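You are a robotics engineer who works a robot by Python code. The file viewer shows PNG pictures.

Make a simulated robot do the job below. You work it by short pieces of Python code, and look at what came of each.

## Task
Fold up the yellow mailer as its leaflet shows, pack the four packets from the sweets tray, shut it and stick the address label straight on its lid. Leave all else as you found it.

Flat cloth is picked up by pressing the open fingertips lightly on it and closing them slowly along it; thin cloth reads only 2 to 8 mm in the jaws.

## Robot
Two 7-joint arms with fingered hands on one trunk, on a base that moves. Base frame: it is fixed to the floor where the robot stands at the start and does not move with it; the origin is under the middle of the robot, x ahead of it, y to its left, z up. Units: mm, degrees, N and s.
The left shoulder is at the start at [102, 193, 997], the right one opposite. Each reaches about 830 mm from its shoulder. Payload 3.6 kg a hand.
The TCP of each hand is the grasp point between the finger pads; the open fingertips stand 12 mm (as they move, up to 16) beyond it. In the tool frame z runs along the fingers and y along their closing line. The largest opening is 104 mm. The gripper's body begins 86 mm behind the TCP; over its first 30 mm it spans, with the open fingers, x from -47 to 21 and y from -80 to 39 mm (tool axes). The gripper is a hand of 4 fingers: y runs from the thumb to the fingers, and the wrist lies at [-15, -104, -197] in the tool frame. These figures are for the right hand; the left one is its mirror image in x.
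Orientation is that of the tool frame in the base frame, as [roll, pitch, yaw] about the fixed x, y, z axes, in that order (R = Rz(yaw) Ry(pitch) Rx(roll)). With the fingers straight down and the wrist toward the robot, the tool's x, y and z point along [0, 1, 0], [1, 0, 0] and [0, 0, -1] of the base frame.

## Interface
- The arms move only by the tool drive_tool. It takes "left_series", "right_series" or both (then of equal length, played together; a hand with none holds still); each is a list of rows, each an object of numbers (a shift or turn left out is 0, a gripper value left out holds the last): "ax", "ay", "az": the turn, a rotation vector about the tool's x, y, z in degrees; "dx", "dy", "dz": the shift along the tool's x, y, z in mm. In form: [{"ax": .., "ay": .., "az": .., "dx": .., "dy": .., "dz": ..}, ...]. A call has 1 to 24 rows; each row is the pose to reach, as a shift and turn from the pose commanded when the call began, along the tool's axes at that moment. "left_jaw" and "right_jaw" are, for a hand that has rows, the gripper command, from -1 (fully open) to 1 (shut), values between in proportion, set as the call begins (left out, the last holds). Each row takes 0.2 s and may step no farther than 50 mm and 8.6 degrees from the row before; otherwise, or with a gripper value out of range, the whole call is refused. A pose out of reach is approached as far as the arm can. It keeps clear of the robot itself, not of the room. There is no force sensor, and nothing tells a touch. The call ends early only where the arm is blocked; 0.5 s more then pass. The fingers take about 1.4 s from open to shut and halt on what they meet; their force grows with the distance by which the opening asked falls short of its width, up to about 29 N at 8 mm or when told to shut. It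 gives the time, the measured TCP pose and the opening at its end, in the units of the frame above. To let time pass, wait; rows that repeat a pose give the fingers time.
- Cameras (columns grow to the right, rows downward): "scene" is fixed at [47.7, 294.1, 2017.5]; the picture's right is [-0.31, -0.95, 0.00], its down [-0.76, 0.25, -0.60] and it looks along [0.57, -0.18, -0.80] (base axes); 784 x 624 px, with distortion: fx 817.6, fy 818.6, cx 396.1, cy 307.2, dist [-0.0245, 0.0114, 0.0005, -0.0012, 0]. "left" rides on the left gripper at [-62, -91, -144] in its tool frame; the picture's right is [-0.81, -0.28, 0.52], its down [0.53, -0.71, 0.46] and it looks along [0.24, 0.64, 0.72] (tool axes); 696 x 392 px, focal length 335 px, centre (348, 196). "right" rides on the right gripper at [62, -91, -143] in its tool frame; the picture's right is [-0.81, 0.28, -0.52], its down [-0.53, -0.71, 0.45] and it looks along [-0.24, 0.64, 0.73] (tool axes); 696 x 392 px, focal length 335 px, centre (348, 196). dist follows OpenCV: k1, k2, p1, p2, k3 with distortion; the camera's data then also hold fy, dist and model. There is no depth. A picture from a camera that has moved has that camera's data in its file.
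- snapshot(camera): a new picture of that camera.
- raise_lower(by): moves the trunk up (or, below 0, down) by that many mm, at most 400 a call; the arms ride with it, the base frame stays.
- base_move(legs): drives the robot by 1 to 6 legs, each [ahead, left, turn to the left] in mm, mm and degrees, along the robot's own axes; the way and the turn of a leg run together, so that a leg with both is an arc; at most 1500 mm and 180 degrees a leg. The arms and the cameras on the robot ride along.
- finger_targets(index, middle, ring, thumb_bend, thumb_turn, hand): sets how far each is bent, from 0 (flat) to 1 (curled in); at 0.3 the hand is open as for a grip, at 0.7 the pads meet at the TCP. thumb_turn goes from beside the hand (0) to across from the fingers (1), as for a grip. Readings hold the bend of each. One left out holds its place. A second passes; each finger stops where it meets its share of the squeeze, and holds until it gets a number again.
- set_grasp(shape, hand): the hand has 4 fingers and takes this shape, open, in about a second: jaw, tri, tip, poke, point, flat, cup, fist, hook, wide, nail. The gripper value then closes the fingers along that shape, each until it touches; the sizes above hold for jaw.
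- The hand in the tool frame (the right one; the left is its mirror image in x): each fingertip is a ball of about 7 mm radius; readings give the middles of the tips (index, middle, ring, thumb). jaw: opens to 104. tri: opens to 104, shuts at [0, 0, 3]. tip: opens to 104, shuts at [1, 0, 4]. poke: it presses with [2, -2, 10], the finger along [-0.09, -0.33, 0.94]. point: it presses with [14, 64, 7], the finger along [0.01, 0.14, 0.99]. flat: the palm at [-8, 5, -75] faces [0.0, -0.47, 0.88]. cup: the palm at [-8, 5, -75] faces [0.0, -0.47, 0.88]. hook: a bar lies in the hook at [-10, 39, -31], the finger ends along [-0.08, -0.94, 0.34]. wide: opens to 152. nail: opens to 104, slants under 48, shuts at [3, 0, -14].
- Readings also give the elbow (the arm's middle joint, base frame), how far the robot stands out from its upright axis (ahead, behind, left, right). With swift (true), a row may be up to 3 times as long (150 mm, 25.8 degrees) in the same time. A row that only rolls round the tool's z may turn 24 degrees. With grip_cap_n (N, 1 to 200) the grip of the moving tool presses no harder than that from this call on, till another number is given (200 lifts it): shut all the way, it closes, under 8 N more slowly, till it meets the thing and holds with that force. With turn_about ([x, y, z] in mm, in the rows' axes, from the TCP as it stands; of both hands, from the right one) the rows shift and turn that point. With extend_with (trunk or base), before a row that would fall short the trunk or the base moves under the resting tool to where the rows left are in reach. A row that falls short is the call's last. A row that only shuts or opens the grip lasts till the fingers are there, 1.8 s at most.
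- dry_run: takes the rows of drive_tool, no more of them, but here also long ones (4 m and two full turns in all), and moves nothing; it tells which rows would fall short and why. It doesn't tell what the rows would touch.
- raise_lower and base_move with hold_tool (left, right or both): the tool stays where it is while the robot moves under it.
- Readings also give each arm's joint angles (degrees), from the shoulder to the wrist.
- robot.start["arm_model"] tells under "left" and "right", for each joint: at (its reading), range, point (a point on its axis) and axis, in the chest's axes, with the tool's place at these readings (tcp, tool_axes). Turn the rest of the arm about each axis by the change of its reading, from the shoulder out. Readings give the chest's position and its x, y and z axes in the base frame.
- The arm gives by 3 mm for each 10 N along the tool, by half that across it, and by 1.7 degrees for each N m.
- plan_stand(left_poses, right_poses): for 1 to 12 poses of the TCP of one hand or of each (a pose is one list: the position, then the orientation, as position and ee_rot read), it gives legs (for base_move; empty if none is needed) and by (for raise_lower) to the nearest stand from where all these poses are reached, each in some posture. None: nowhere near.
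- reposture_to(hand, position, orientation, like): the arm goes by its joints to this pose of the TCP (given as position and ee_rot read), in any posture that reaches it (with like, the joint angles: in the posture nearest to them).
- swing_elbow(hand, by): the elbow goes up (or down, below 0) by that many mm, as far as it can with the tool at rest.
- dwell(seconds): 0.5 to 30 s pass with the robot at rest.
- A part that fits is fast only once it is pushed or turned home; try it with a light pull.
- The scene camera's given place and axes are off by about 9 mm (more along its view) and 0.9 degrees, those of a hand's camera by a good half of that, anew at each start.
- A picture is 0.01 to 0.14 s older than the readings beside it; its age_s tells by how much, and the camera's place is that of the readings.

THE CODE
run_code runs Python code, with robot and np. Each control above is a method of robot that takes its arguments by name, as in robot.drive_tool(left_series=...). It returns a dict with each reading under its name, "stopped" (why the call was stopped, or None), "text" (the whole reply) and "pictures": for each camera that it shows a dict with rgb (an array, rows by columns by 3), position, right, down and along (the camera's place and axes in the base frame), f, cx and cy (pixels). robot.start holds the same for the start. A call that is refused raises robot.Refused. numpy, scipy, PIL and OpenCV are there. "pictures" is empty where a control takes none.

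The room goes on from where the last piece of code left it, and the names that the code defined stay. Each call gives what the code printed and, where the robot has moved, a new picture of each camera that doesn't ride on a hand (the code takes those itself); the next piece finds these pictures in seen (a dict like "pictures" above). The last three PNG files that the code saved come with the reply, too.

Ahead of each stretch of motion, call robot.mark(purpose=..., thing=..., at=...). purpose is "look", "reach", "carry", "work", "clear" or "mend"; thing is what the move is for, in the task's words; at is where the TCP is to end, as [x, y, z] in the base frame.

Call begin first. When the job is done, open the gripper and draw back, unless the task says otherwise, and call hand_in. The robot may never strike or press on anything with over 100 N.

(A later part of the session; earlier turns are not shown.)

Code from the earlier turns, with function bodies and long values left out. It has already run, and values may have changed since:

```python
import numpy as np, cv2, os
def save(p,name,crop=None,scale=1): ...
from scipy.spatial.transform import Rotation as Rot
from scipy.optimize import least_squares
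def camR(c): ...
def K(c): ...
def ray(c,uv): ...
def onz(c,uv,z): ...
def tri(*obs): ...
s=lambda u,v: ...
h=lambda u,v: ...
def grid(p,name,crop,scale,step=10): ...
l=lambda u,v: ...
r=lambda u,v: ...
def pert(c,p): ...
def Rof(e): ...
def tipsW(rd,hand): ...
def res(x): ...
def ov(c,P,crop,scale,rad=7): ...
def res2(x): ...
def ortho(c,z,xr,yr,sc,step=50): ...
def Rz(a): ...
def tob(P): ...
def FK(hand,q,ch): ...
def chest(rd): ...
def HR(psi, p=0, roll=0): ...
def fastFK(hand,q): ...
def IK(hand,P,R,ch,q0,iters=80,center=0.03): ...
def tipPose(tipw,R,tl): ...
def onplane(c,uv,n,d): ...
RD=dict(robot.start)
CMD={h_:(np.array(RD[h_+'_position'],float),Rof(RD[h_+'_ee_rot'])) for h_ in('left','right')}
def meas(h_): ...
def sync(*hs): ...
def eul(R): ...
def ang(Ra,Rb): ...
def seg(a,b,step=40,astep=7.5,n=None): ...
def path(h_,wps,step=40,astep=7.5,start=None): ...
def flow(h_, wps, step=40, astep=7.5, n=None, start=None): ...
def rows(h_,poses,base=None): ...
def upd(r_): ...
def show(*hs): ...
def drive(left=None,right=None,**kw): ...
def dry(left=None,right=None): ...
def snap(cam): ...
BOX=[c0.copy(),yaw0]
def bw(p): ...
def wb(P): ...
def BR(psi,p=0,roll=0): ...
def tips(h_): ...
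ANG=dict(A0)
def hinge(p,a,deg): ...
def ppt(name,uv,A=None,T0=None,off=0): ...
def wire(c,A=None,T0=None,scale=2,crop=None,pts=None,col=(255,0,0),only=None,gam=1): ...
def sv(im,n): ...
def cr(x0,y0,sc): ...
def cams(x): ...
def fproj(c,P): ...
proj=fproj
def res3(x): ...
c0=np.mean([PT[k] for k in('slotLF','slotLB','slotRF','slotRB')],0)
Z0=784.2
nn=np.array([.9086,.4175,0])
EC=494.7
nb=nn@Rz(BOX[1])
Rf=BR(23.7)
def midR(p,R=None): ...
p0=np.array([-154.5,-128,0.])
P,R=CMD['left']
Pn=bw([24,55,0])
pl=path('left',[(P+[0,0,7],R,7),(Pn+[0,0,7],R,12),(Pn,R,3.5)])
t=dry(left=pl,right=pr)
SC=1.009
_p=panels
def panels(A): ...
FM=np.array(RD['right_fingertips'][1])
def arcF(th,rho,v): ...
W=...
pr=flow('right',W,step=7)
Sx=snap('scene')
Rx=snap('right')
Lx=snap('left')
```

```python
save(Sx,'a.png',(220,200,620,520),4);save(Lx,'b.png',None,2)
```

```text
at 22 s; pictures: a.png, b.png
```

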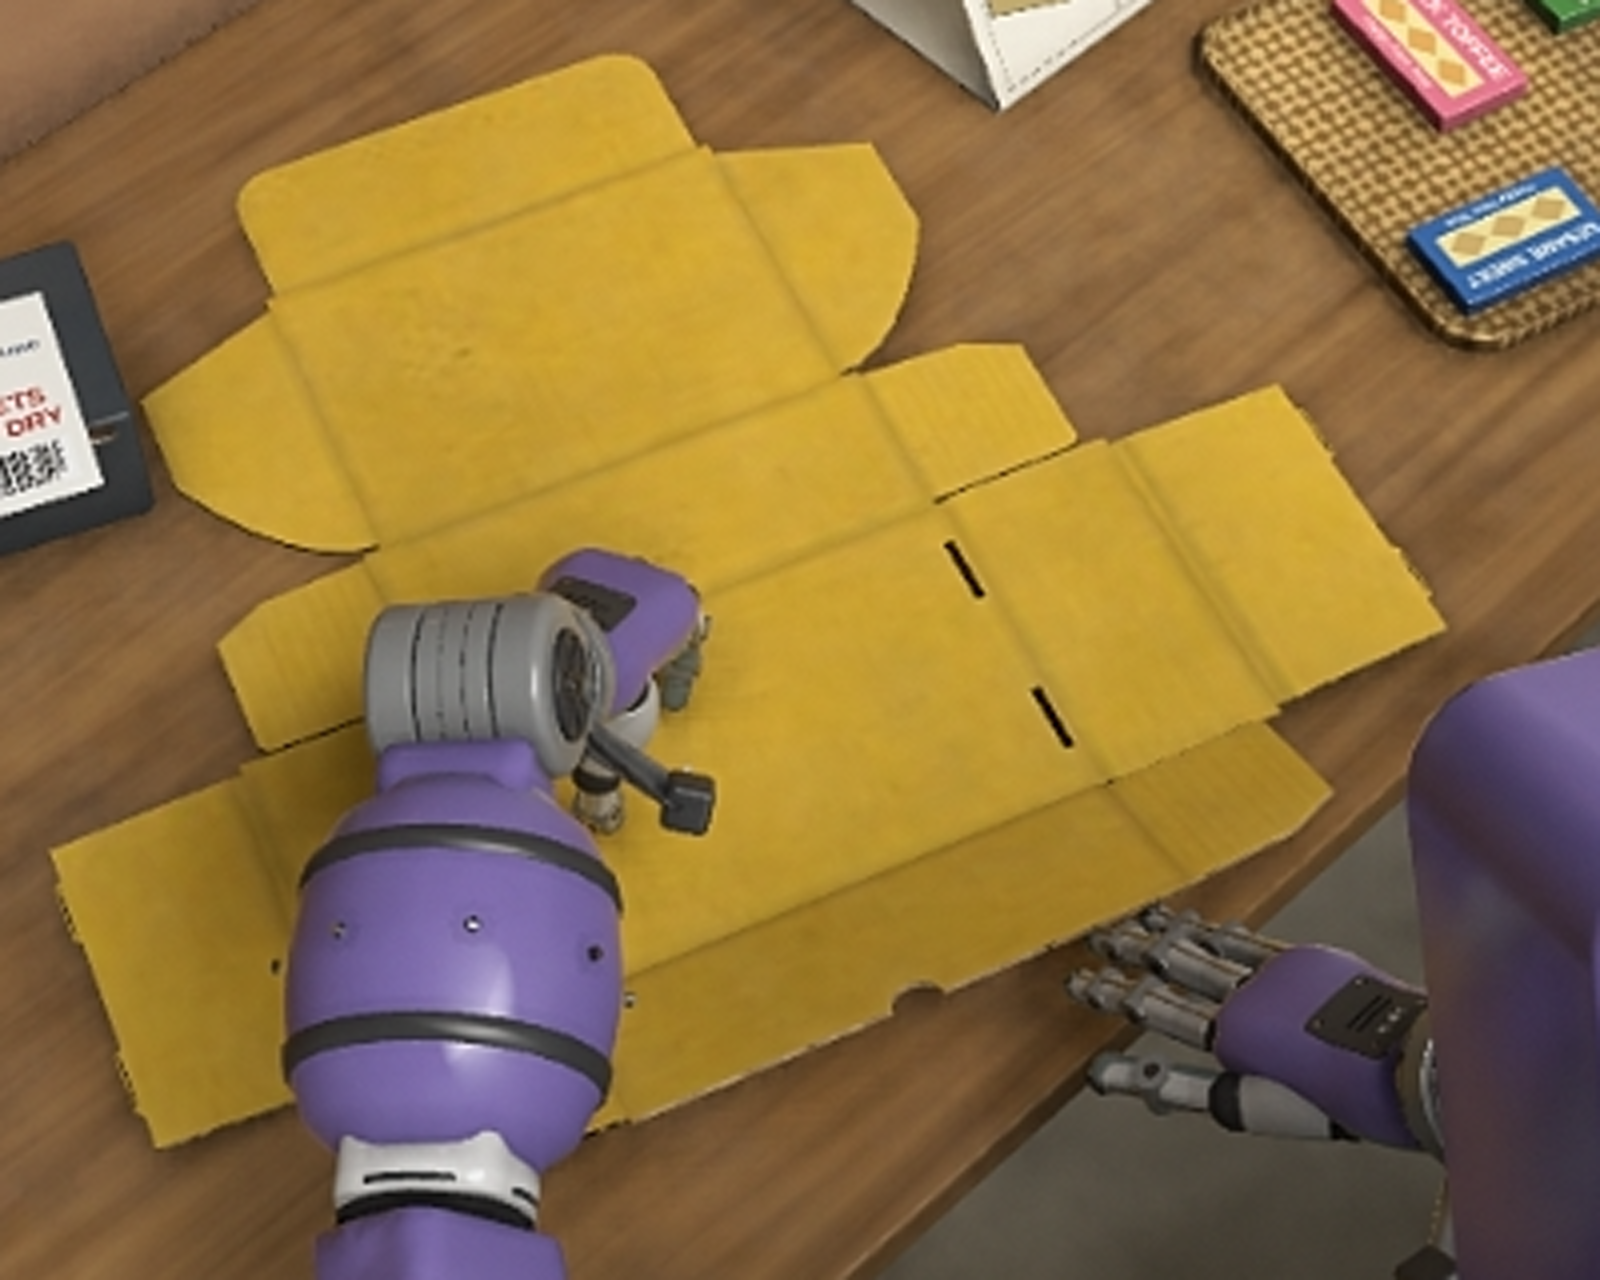

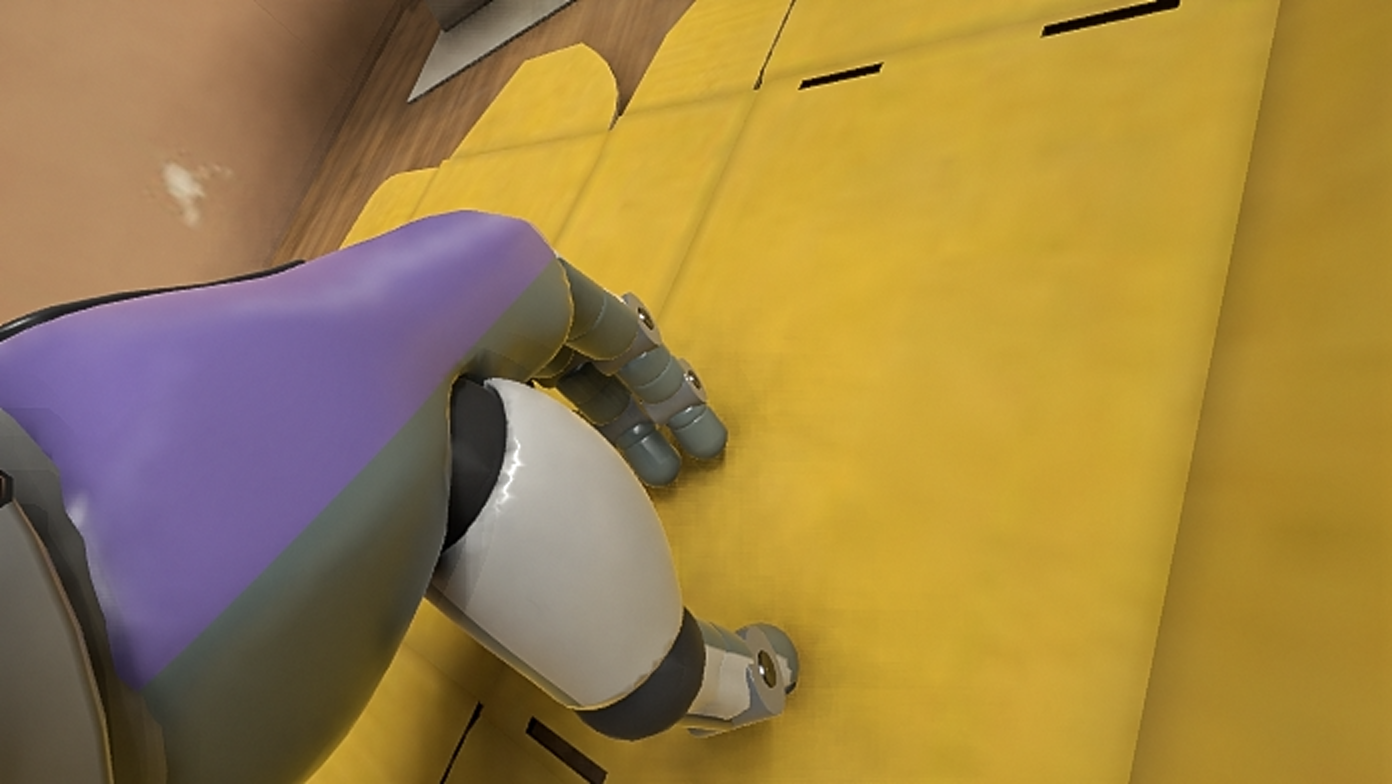

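```python
def mp(name,u,v,A,off=0): return (panels(A)[name][0]@np.array([u*SC,v*SC,off,1.]))[:3]
def fitbox(obs,free,pose='full',A=None,prior=40,verbose=True):
    # obs: (cam, panel, (u,v), pixel); pose: 'full' | 'flat' | 'none'
    A=dict(A or ANG)
    def unpack(x):
        a=dict(A);a.update({k:A[k]+x[6+i] for i,k in enumerate(free)})
        return a,(BOX[0]+x[:3],Rz(BOX[1]+x[5])@Rot.from_euler('xy',x[3:5],degrees=True).as_matrix())
    sg={'full':[50,50,20,10,10,20],'flat':[50,50,.5,.1,.1,20],'none':[1,1,.5,.1,.1,.3]}[pose]
    def rs(x):
        a,T0=unpack(x);Pn=panels(a);o=list(x[:6]/sg)+list(x[6:]/prior)
        for c,n,uv,px in obs: o+=list((proj(c,T0[0]+T0[1]@(Pn[n][0]@np.array([uv[0]*SC,uv[1]*SC,0,1.]))[:3])[0]-px)/1.)
        return np.array(o)
    so=least_squares(rs,np.zeros(6+len(free)),loss='soft_l1',f_scale=2);a,T0=unpack(so.x)
    if verbose:
        sd=np.sqrt(np.diag(np.linalg.inv(so.jac.T@so.jac)))
        print('pos',T0[0],'roll,pitch',so.x[3:5],'yaw',round(BOX[1]+so.x[5],2),{k:(round(float(a[k]),1),round(float(sd[6+i]),1)) for i,k in enumerate(free)});print('res',np.hypot(*so.fun[6+len(free):].reshape(-1,2).T))
    return a,T0,BOX[1]+so.x[5]
obs=[(Sx,'base',(42.2,-118.2),s(964,569)),(Sx,'base',(-42.2,-118.2),s(1053,717)),(Sx,'base',(81.5,-122.5),s(935,501)),(Sx,'fR',(-74,-293.5),s(1447,628)),(Sx,'fR',(74,-293.5),s(1278,383)),(Sx,'fL',(74,293.5),s(50,851)),(Sx,'fL',(-74,293.5),s(158,1149)),(Sx,'sR',(81,-206.5),s(1106,438)),(Sx,'sL',(81,206.5),s(241,767)),(Sx,'eBR',(143.5,-196.5),s(1021,345)),(Sx,'eBL',(143.5,196.5),s(217,645)),(Sx,'wL',(283.5,186),s(141,402)),(Sx,'wR',(283.5,-186),s(869,144)),(Sx,'lid',(315.5,-114.5),s(707,145)),(Sx,'lid',(315.5,114.5),s(267,301)),(Sx,'F',(-162,11),s(893,1014)),(Sx,'F',(-162,-11),s(944,992)),(Sx,'eFR',(-143.5,-196.5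),s(1334,792)),(Sx,'F',(-162,122),s(635,1121)),
(Lx,'base',(42.2,-118.2),h(841,76)),(Lx,'base',(-42.2,-118.2),h(1111,17)),(Lx,'base',(81.5,-122.5),h(757,88)),(Lx,'base',(81.5,122.5),h(480,705)),(Lx,'wR',(283.5,-186),h(527,60)),(Lx,'lid',(163,-114.5),h(610,131))]
a,T0,yw=fitbox(obs,['F','B','lid','sL','sR'])
sv(wire(Sx,a,T0,crop=(220,200,620,520),scale=4,pts=tips('right')),'a.png');sv(wire(Lx,a,T0),'b.png');sv(wire(Rx,a,T0),'c.png')
print((tips('right')-T0[0])@T0[1],(tips('left')-T0[0])@T0[1],mp('F',-162,-90,a))
```

```text
pos [738.3  49.3 790.7] roll,pitch [-1.5  1.9] yaw 5.51 {'F': (22.0, 1.2), 'B': (1.3, 1.1), 'lid': (0.6, 1.5), 'sL': (0.3, 0.9), 'sR': (-0.9, 0.8)}
res [0.8 1.1 0.9 0.5 0.6 0.5 0.3 1.3 0.7 0.7 0.3 0.4 0.5 0.6 0.3 0.5 0.3 0.6 0.4 0.4 0.2 0.5 1.2 0.3 1.9]
[[-174.9  -62.8   25.5]
 [-158.2  -80.7   21.4]
 [-160.1 -105.6   24.2]
 [-222.6  -50.1   47.1]] [[32.3 25.2  6.1]
 [44.6 38.1  7. ]
 [57.5 47.8 11.9]
 [-9.1 74.5  7.4]] [-157.1  -90.8   30.5]
at 22 s; pictures: a.png, b.png, c.png
```

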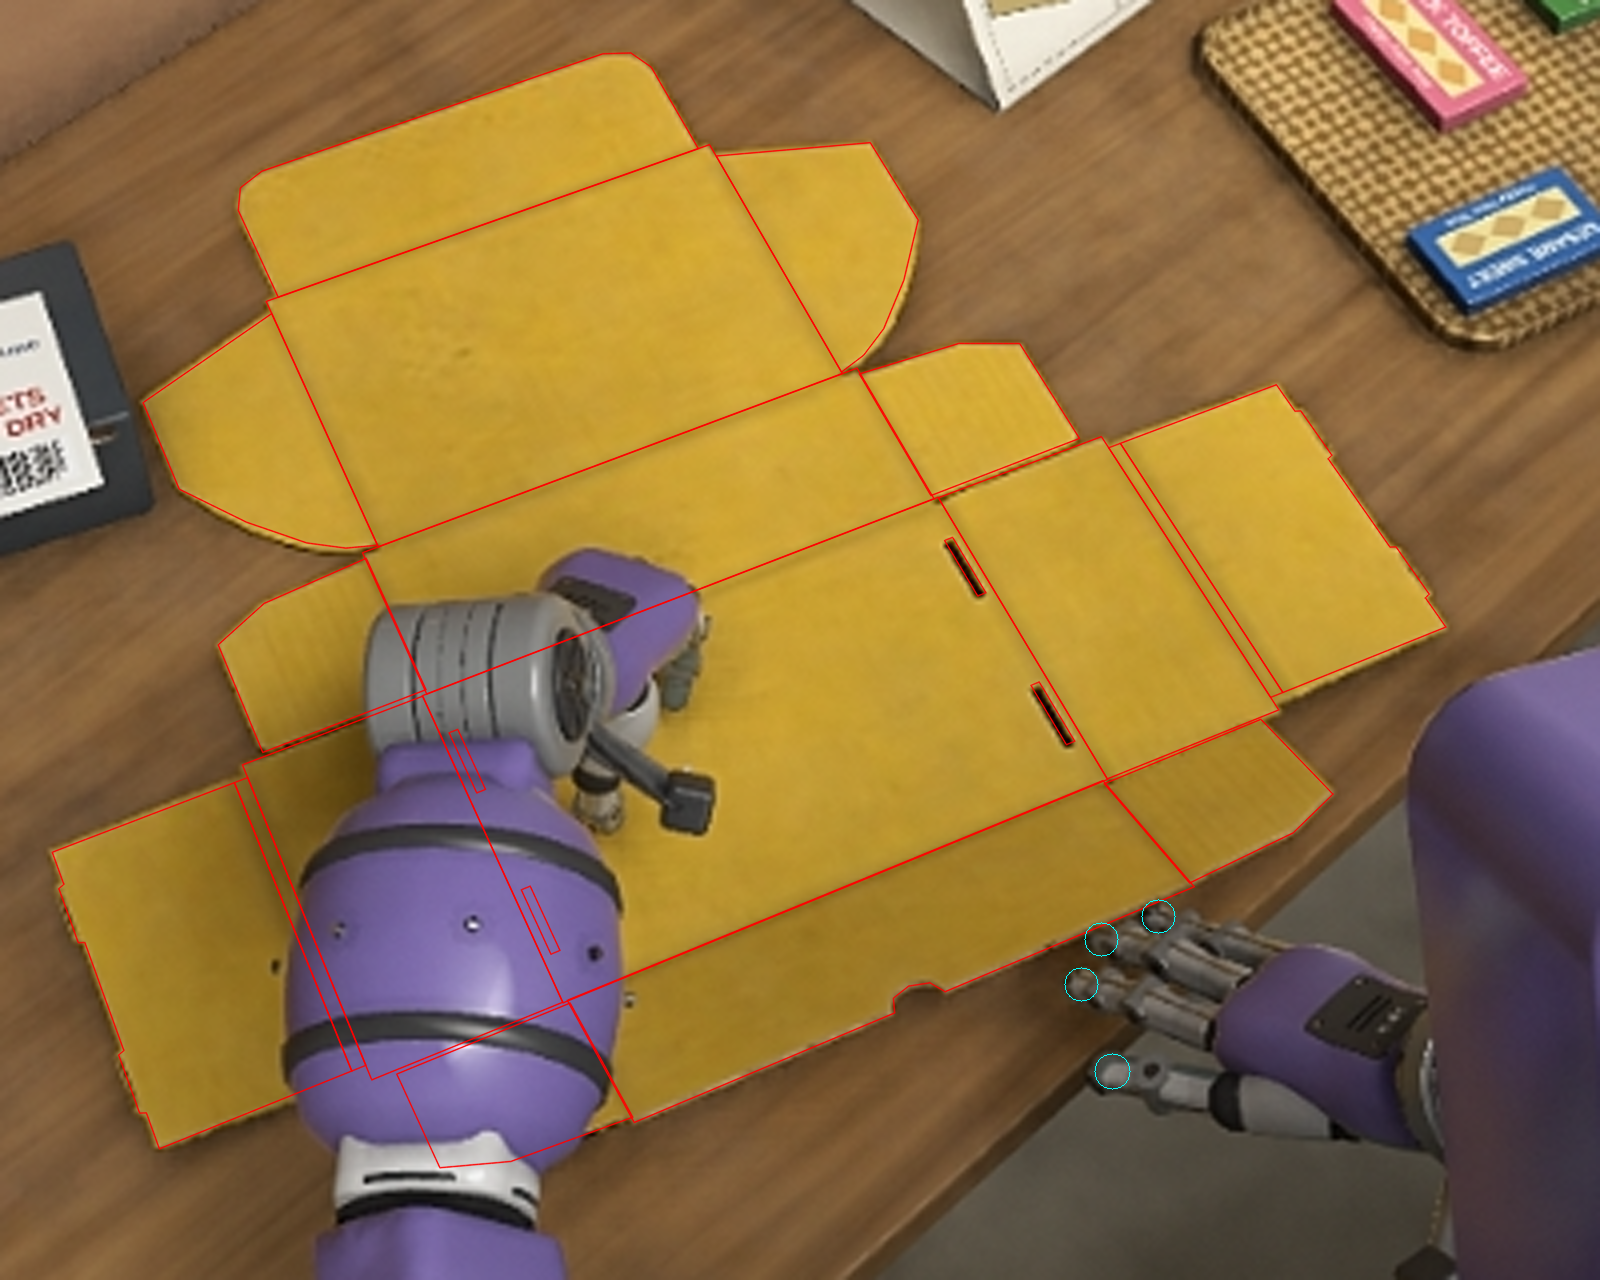

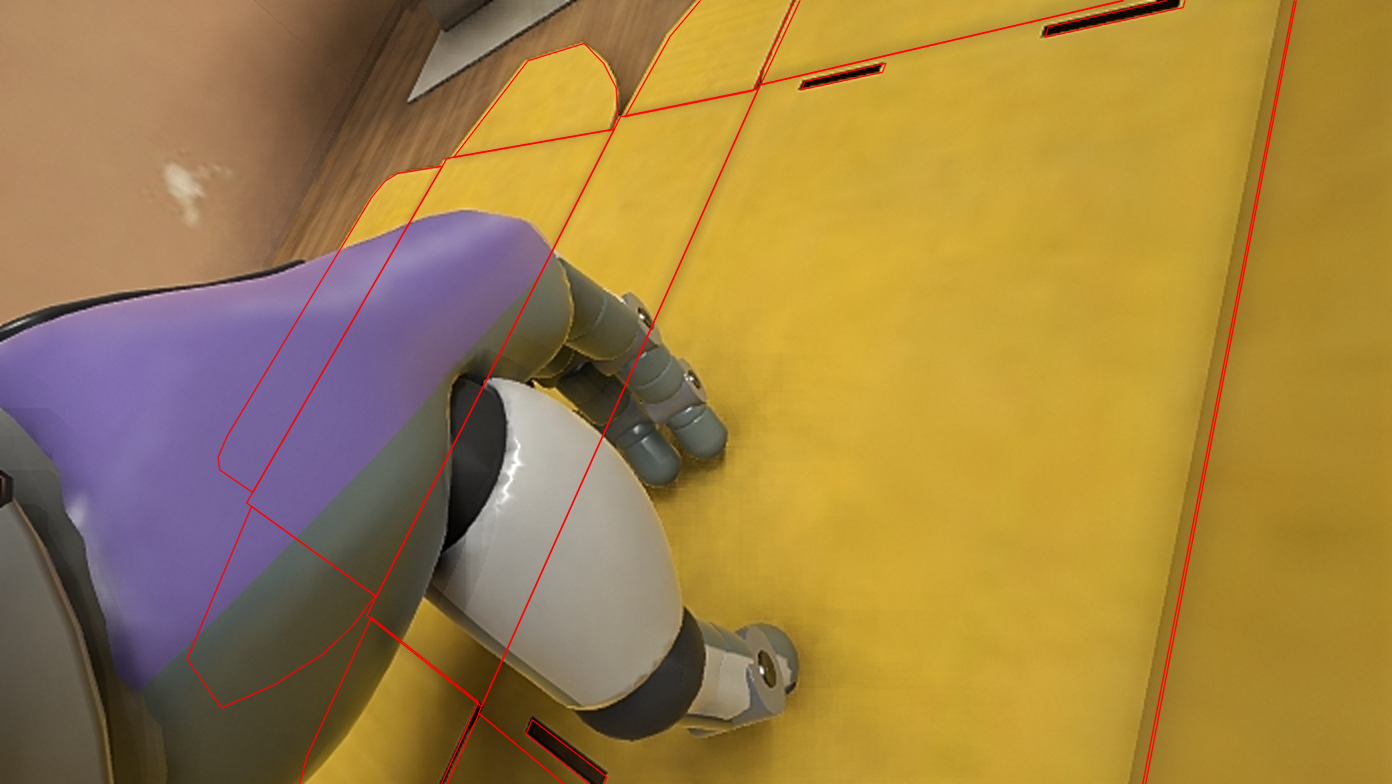

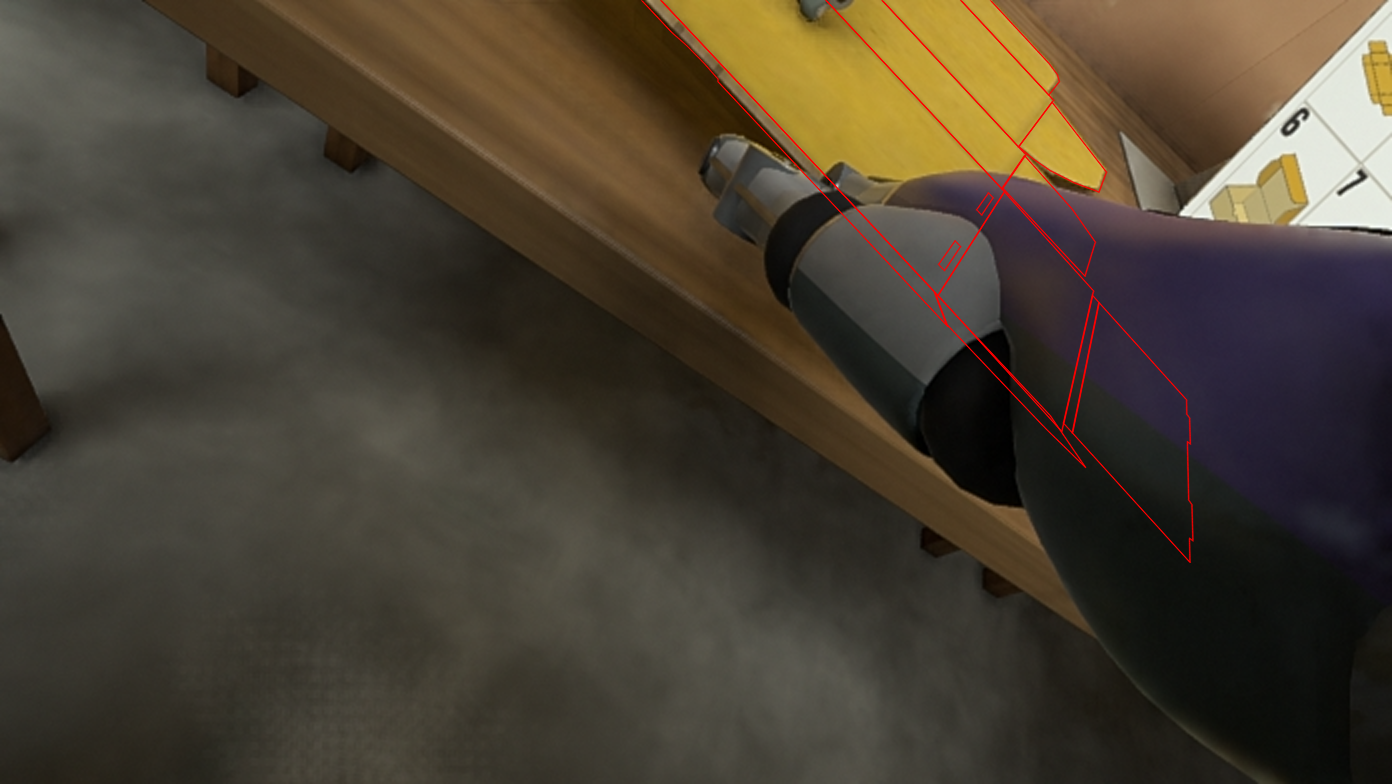

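```python
ANG.update(F=22);BOX[0]=np.r_[T0[0][:2],Z0];BOX[1]=yw;T1=T0
dv=meas('right')[0]-CMD['right'][0]
def midT(p,R,T=None): T=T or T1;return (T[0]+T[1]@np.array(p,float)-R@FM,R)
Rr=CMD['right'][1]
W=[(midT(arcF(th,rho,-80.7),Rr)[0]-dv*k,Rr) for th,rho,k in((29,78,1),(36,77,1),(43,76,1),(50,75,1))]
print([w[0]-CMD['right'][0] for w in W])
drive(right=flow('right',W,step=6));show()
Sx=snap('scene');Rx=snap('right');Lx=snap('left');ANG['F']=50
sv(wire(Sx,ANG,T1,crop=(220,200,620,520),scale=4,pts=tips('right')),'a.png');sv(wire(Lx,ANG,T1),'b.png');sv(wire(Rx,ANG,T1),'c.png')
```

```text
[array([4.7, 0.4, 7.3]), array([10. ,  1.1, 15.1]), array([16.1,  1.9, 22.1]), array([23. ,  2.8, 28.2])]
left pos [746.3 104.1 795.2] dev [2.3 1.1 3.2] rotdev [ 0.   0.  -0.1] w 51.6 q [ 86.  16. -40.  56.  53. -62. -21.] elbow [398. 263. 977.]
right pos [513.3 -77.4 830.5] dev [-0.1 -0.8  0.4] rotdev [-0.1  0.   0.1] w 96.0 q [ 79.  46. -65. 128.  36. -76.  50.] elbow [ 318. -399.  984.]
at 24 s; pictures: scene, a.png, b.png, c.png
```

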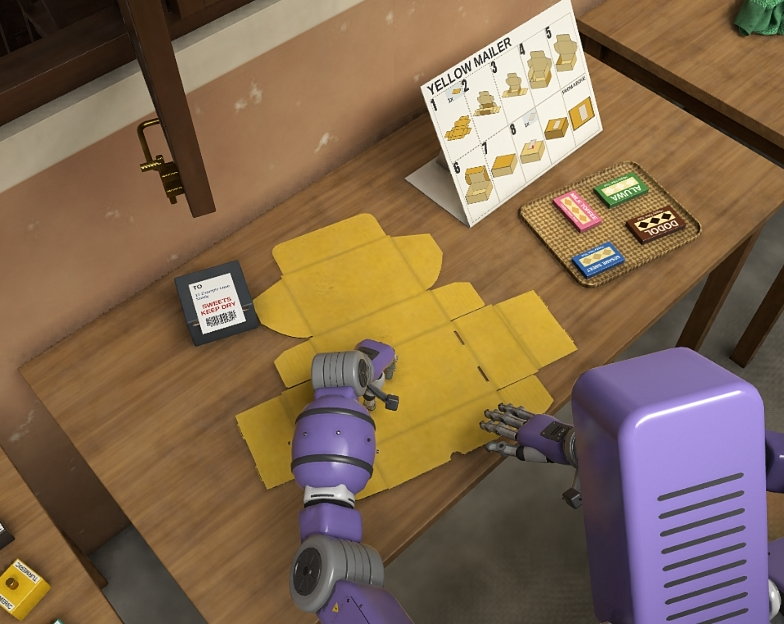

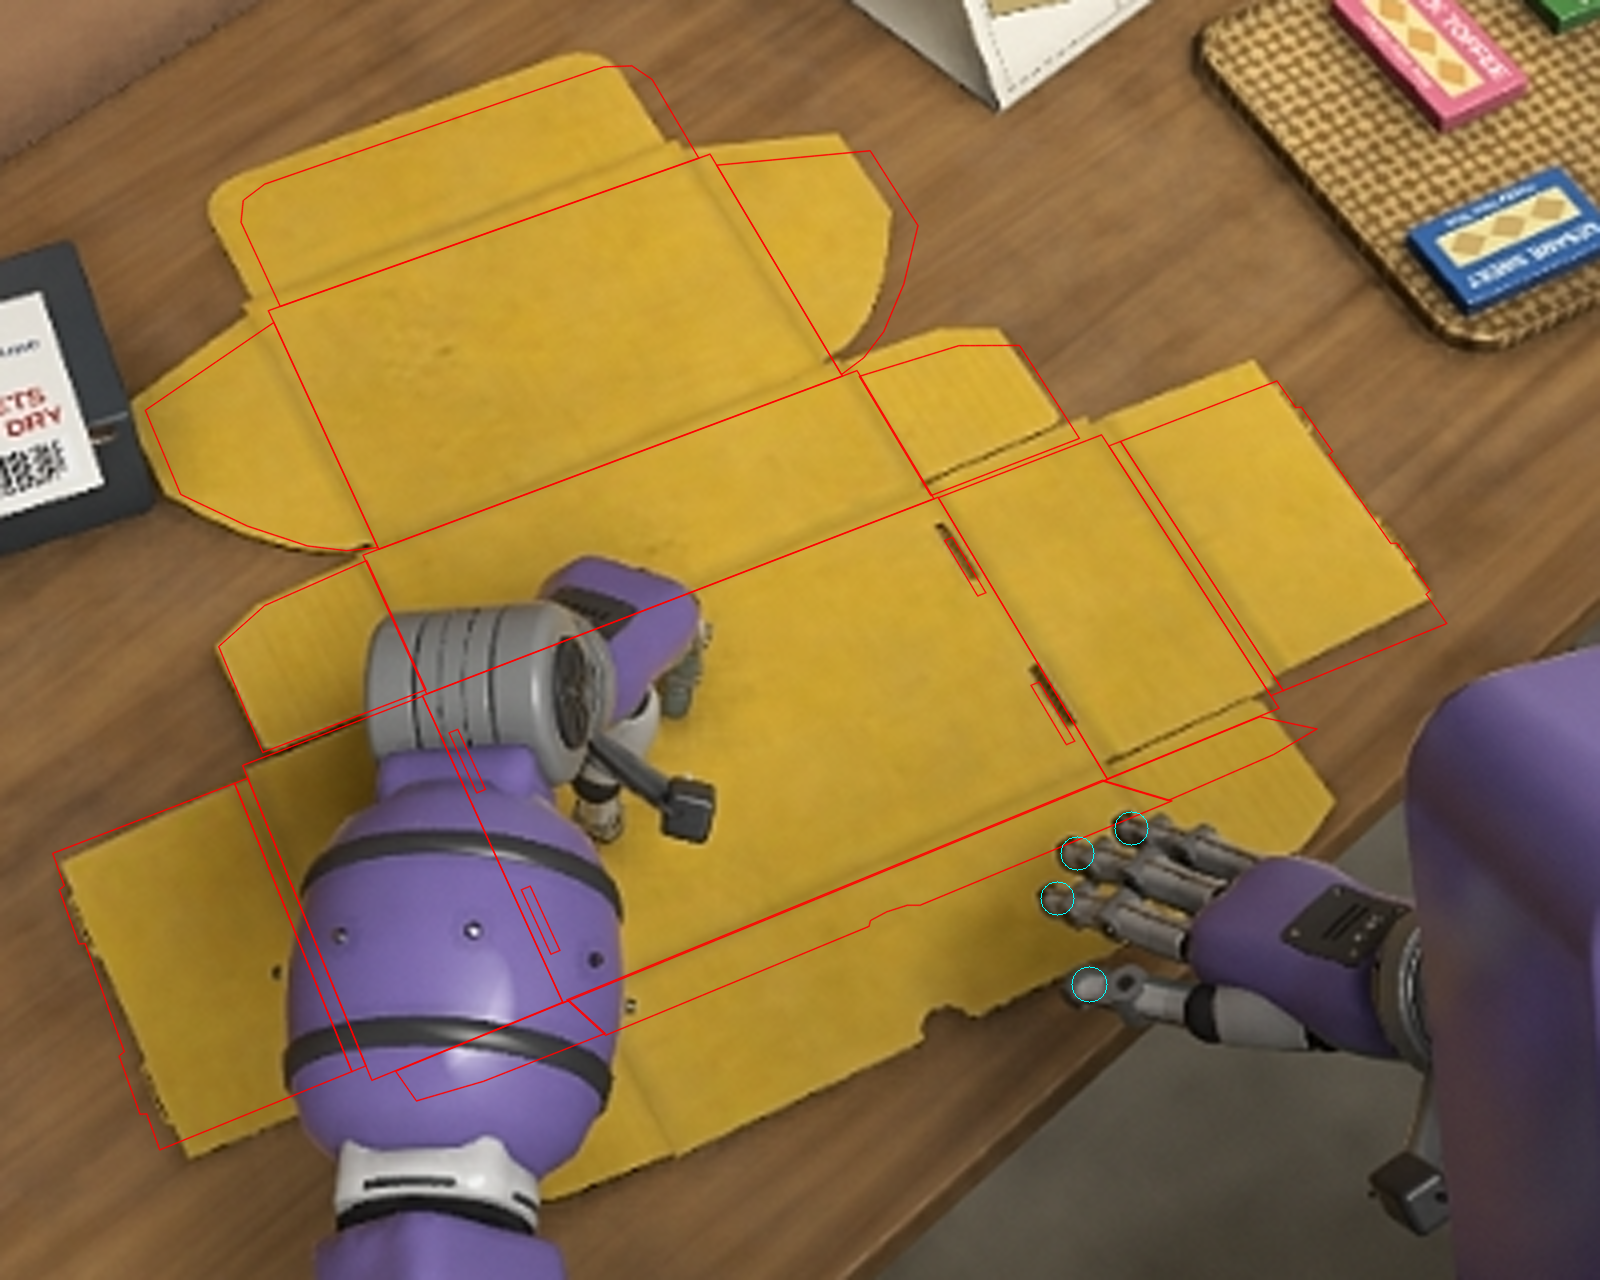

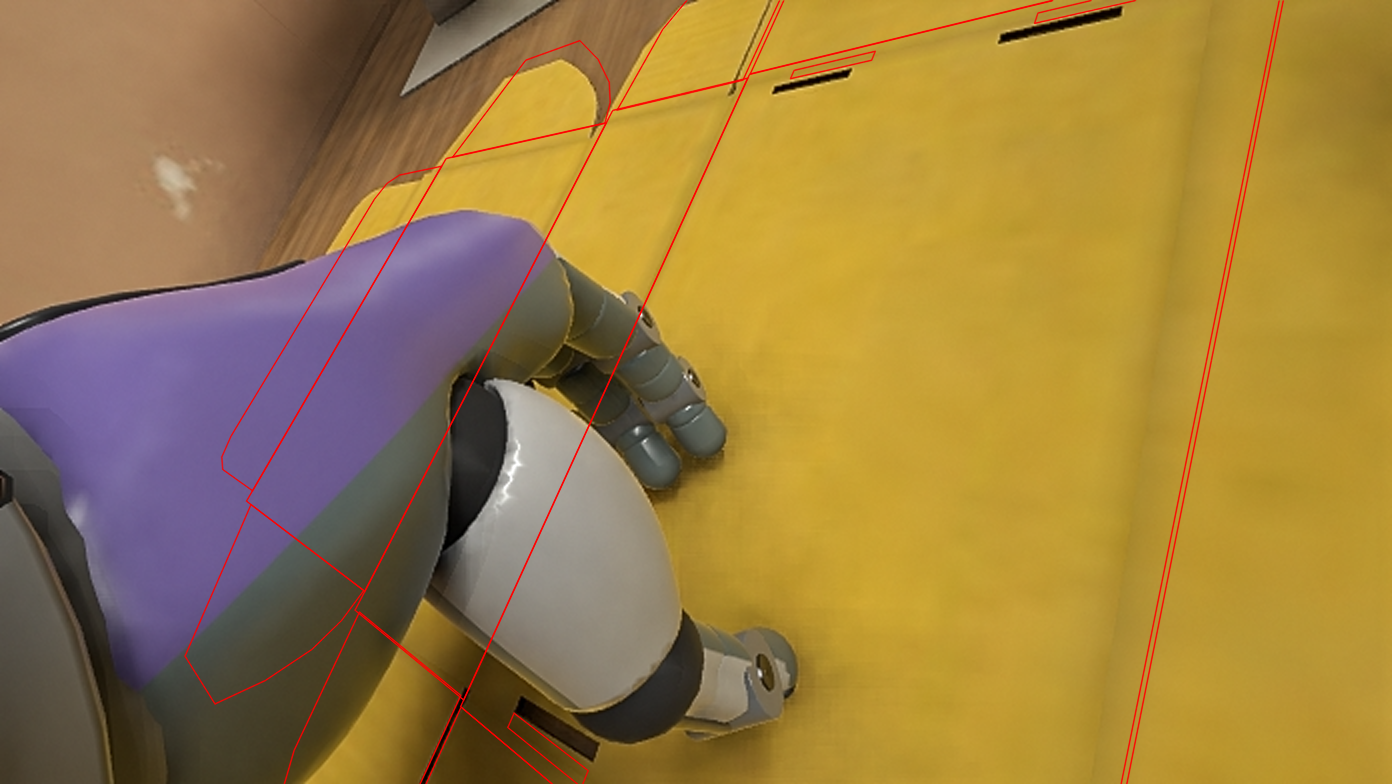

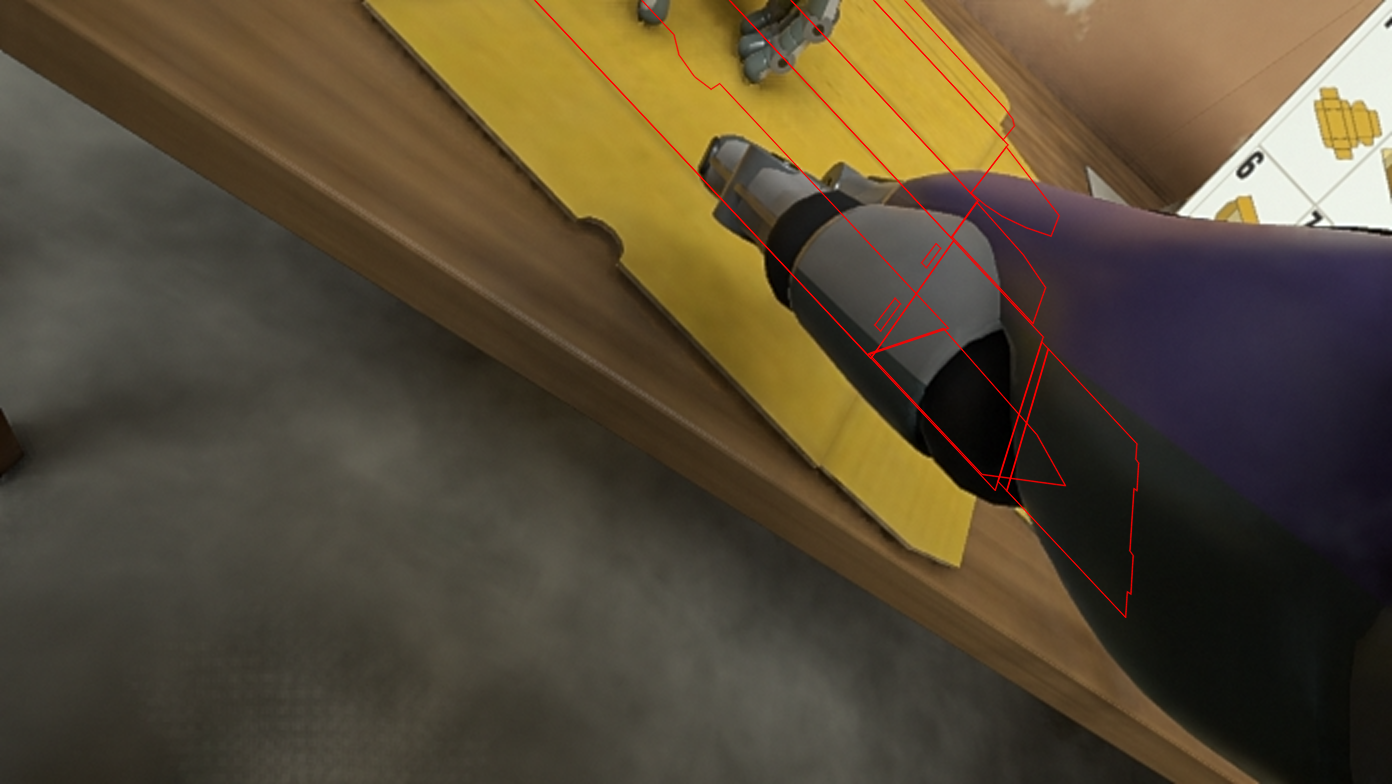

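```python
save(Rx,'a.png',(160,0,540,300),4);save(Lx,'b.png',None,2);save(Sx,'c.png',(150,200,600,520),3.5)
```

```text
at 24 s; pictures: a.png, b.png, c.png
```

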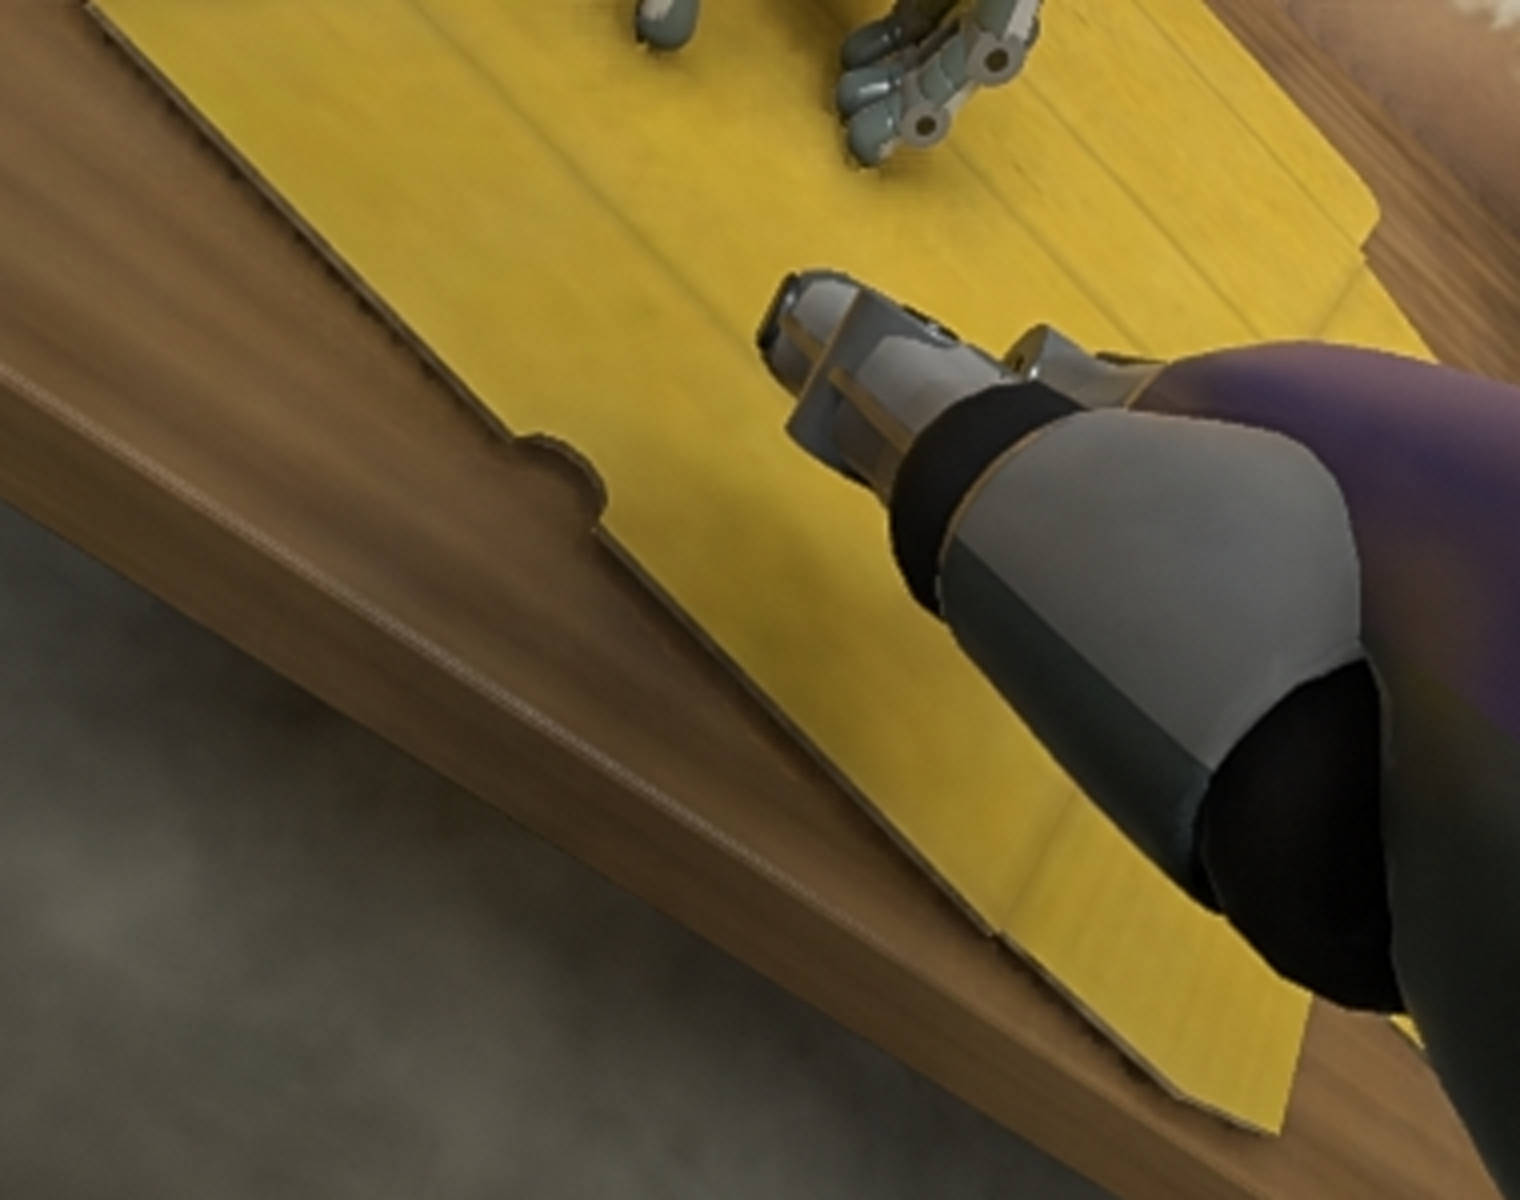

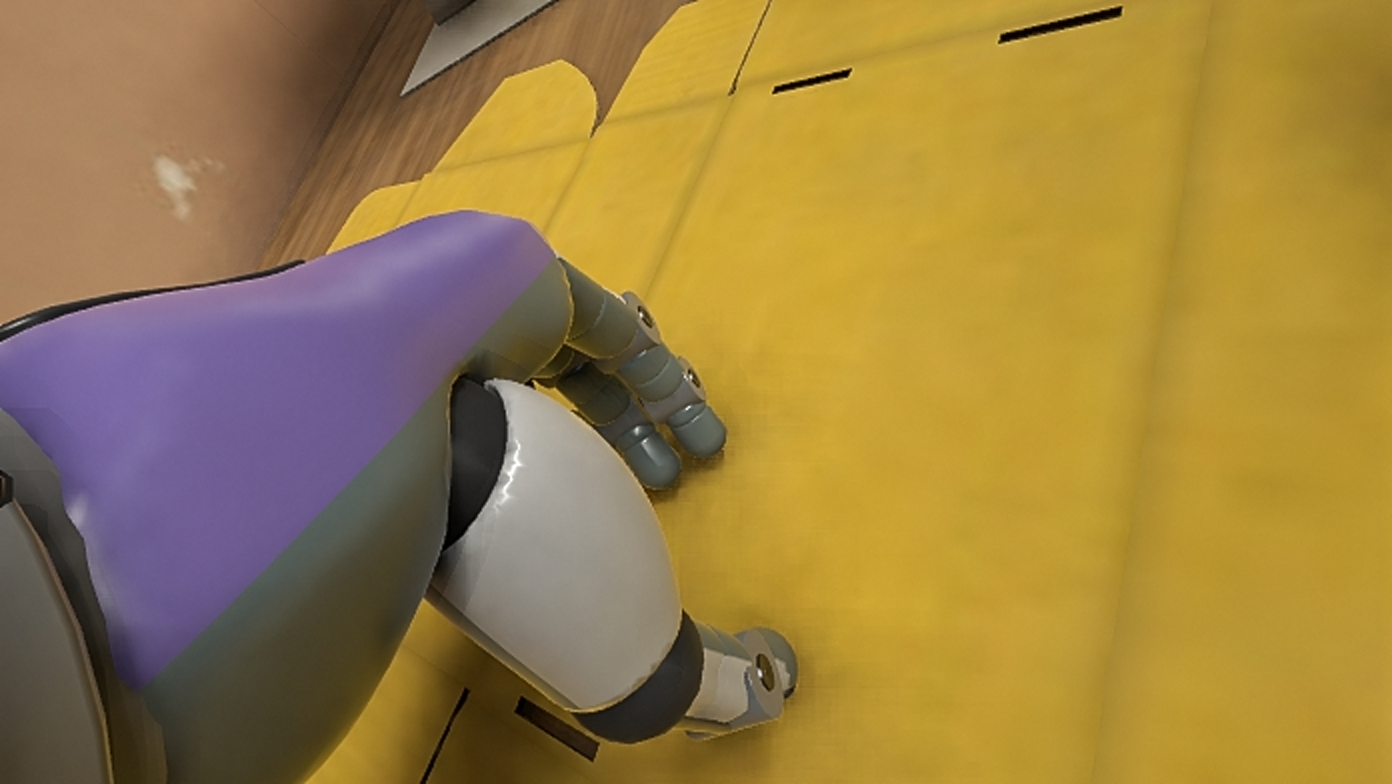

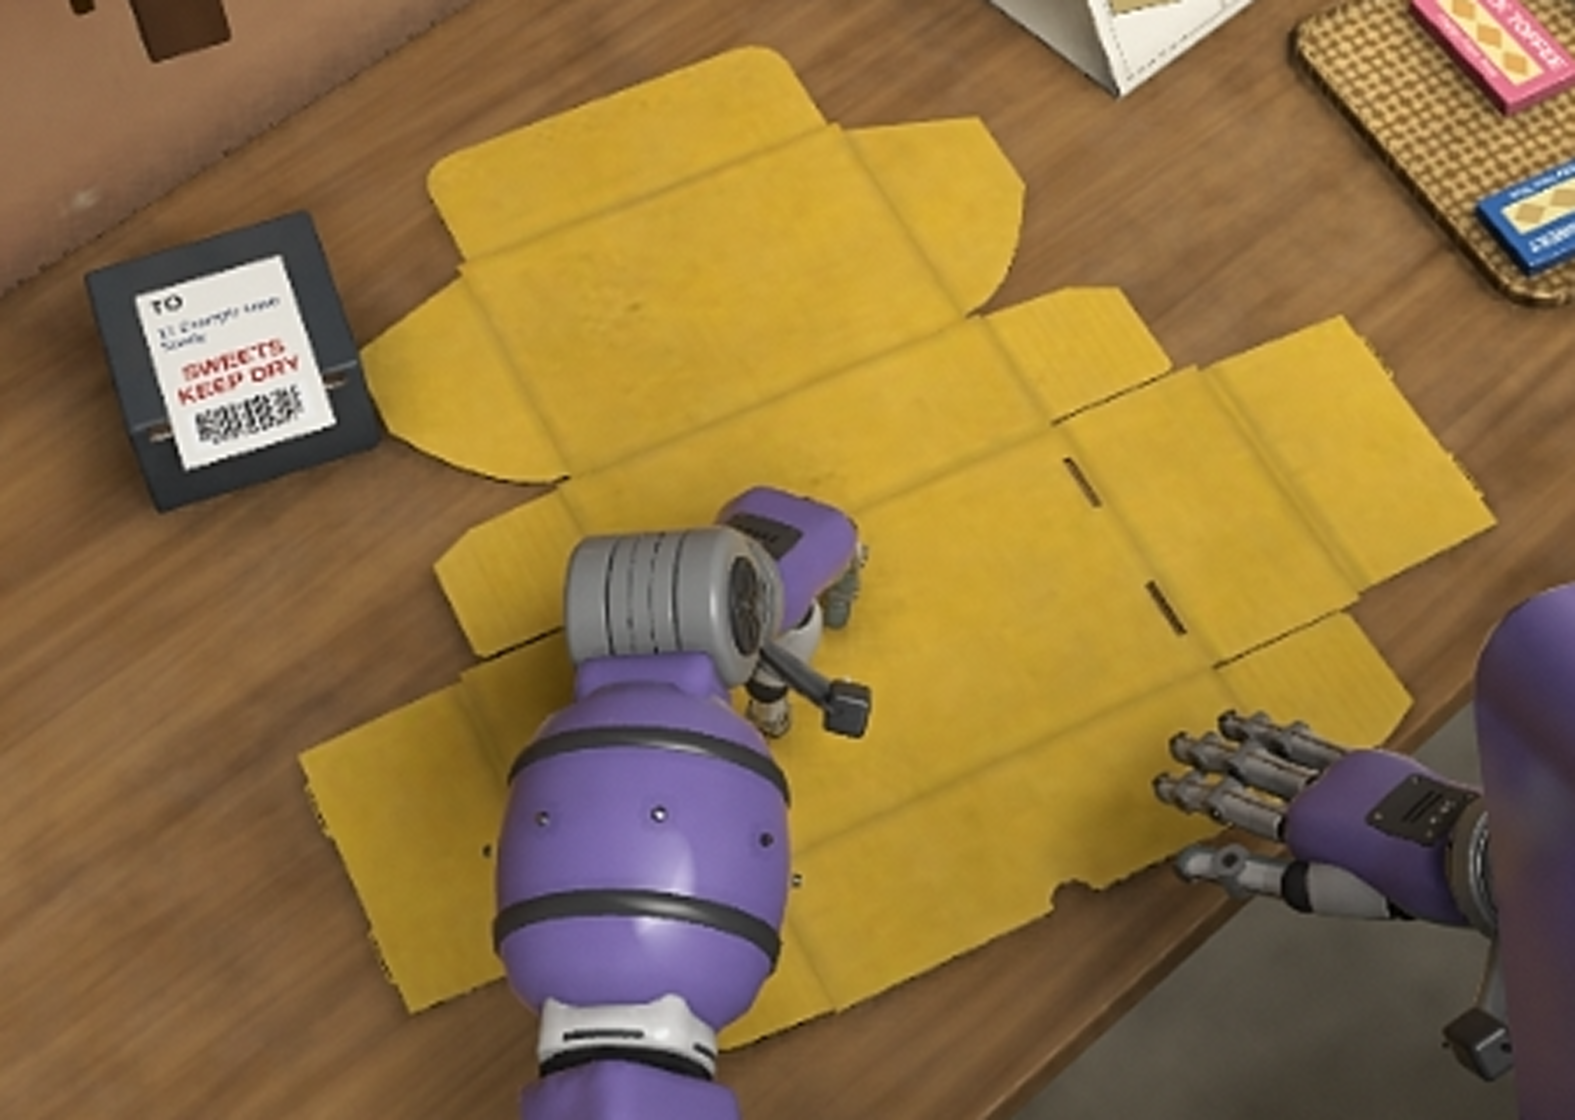

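```python
s2=cr(150,200,3.5);r2=cr(160,0,4)
obs=[(Sx,'base',(42.2,-118.2),s2(1082,482)),(Sx,'base',(-42.2,-118.2),s2(1166,608)),(Sx,'base',(81.5,-122.5),s2(1054,423)),(Sx,'fR',(-74,-293.5),s2(1497,522)),(Sx,'fR',(74,-293.5),s2(1341,315)),(Sx,'fL',(74,293.5),s2(298,755)),(Sx,'fL',(-74,293.5),s2(410,1013)),(Sx,'eBR',(143.5,-196.5),s2(1117,287)),(Sx,'eBL',(143.5,196.5),s2(434,567)),(Sx,'wR',(283.5,-186),s2(977,117)),(Sx,'lid',(315.5,-114.5),s2(836,123)),(Sx,'lid',(315.5,114.5),s2(457,267)),(Sx,'F',(-162,11),s2(1053,909)),(Sx,'F',(-162,-11),s2(1099,890)),(Sx,'eFR',(-143.5,-196.5),s2(1413,702)),(Sx,'F',(-162,122),s2(838,1013)),
(Lx,'base',(42.2,-118.2),h(812,81)),(Lx,'base',(-42.2,-118.2),h(1061,24)),(Lx,'base',(81.5,-122.5),h(731,94)),(Lx,'base',(81.5,122.5),h(467,690)),(Lx,'wR',(283.5,-186),h(505,77)),
(Rx,'F',(-162,11),r2(513,437)),(Rx,'F',(-162,-11),r2(596,524)),(Rx,'F',(-162,-122),r2(992,932)),(Rx,'F',(-162,122),r2(86,4)),(Rx,'eFR',(-143.5,-196.5),r2(1279,1131)),(Rx,'lid',(315.5,-114.5),r2(1365,258))]
ANG['F']=3
a,T0,yw=fitbox(obs,['F','eFR'],pose='flat');ANG.update(a);BOX[:]=[np.r_[T0[0][:2],Z0],yw]
for nm,uv in(('F',(-162,-122)),('eFR',(-155.5,-171)),('eFR',(-143.5,-196.5)),('fR',(-74,-293.5))): p=bw(mp(nm,*uv,ANG));print(nm,p,'inside edge by',p@nn-EC)
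save(Rx,'a.png',(305,0,425,50),12);sv(wire(Rx),'b.png')
```

```text
pos [746.   44.4 784.2] roll,pitch [-0.1  0. ] yaw 8.4 {'F': (3.9, 0.5), 'eFR': (1.8, 0.8)}
res [0.2 0.3 0.3 0.5 0.1 0.4 0.  0.5 0.  0.7 1.1 0.6 0.3 1.2 0.7 0.7 0.6 1.3 0.7 2.7 0.2 1.4 0.8 2.3 1.  0.6 1.3]
F [ 602.5 -101.2  789.7] inside edge by 10.5291108100825
eFR [ 616.3 -149.1  790.8] inside edge by 3.0691230695627496
eFR [ 632.1 -172.7  790.8] inside edge by 7.508494512870641
fR [ 715.4 -259.4  784.2] inside edge by 47.00865296162334
at 24 s; pictures: a.png, b.png
```

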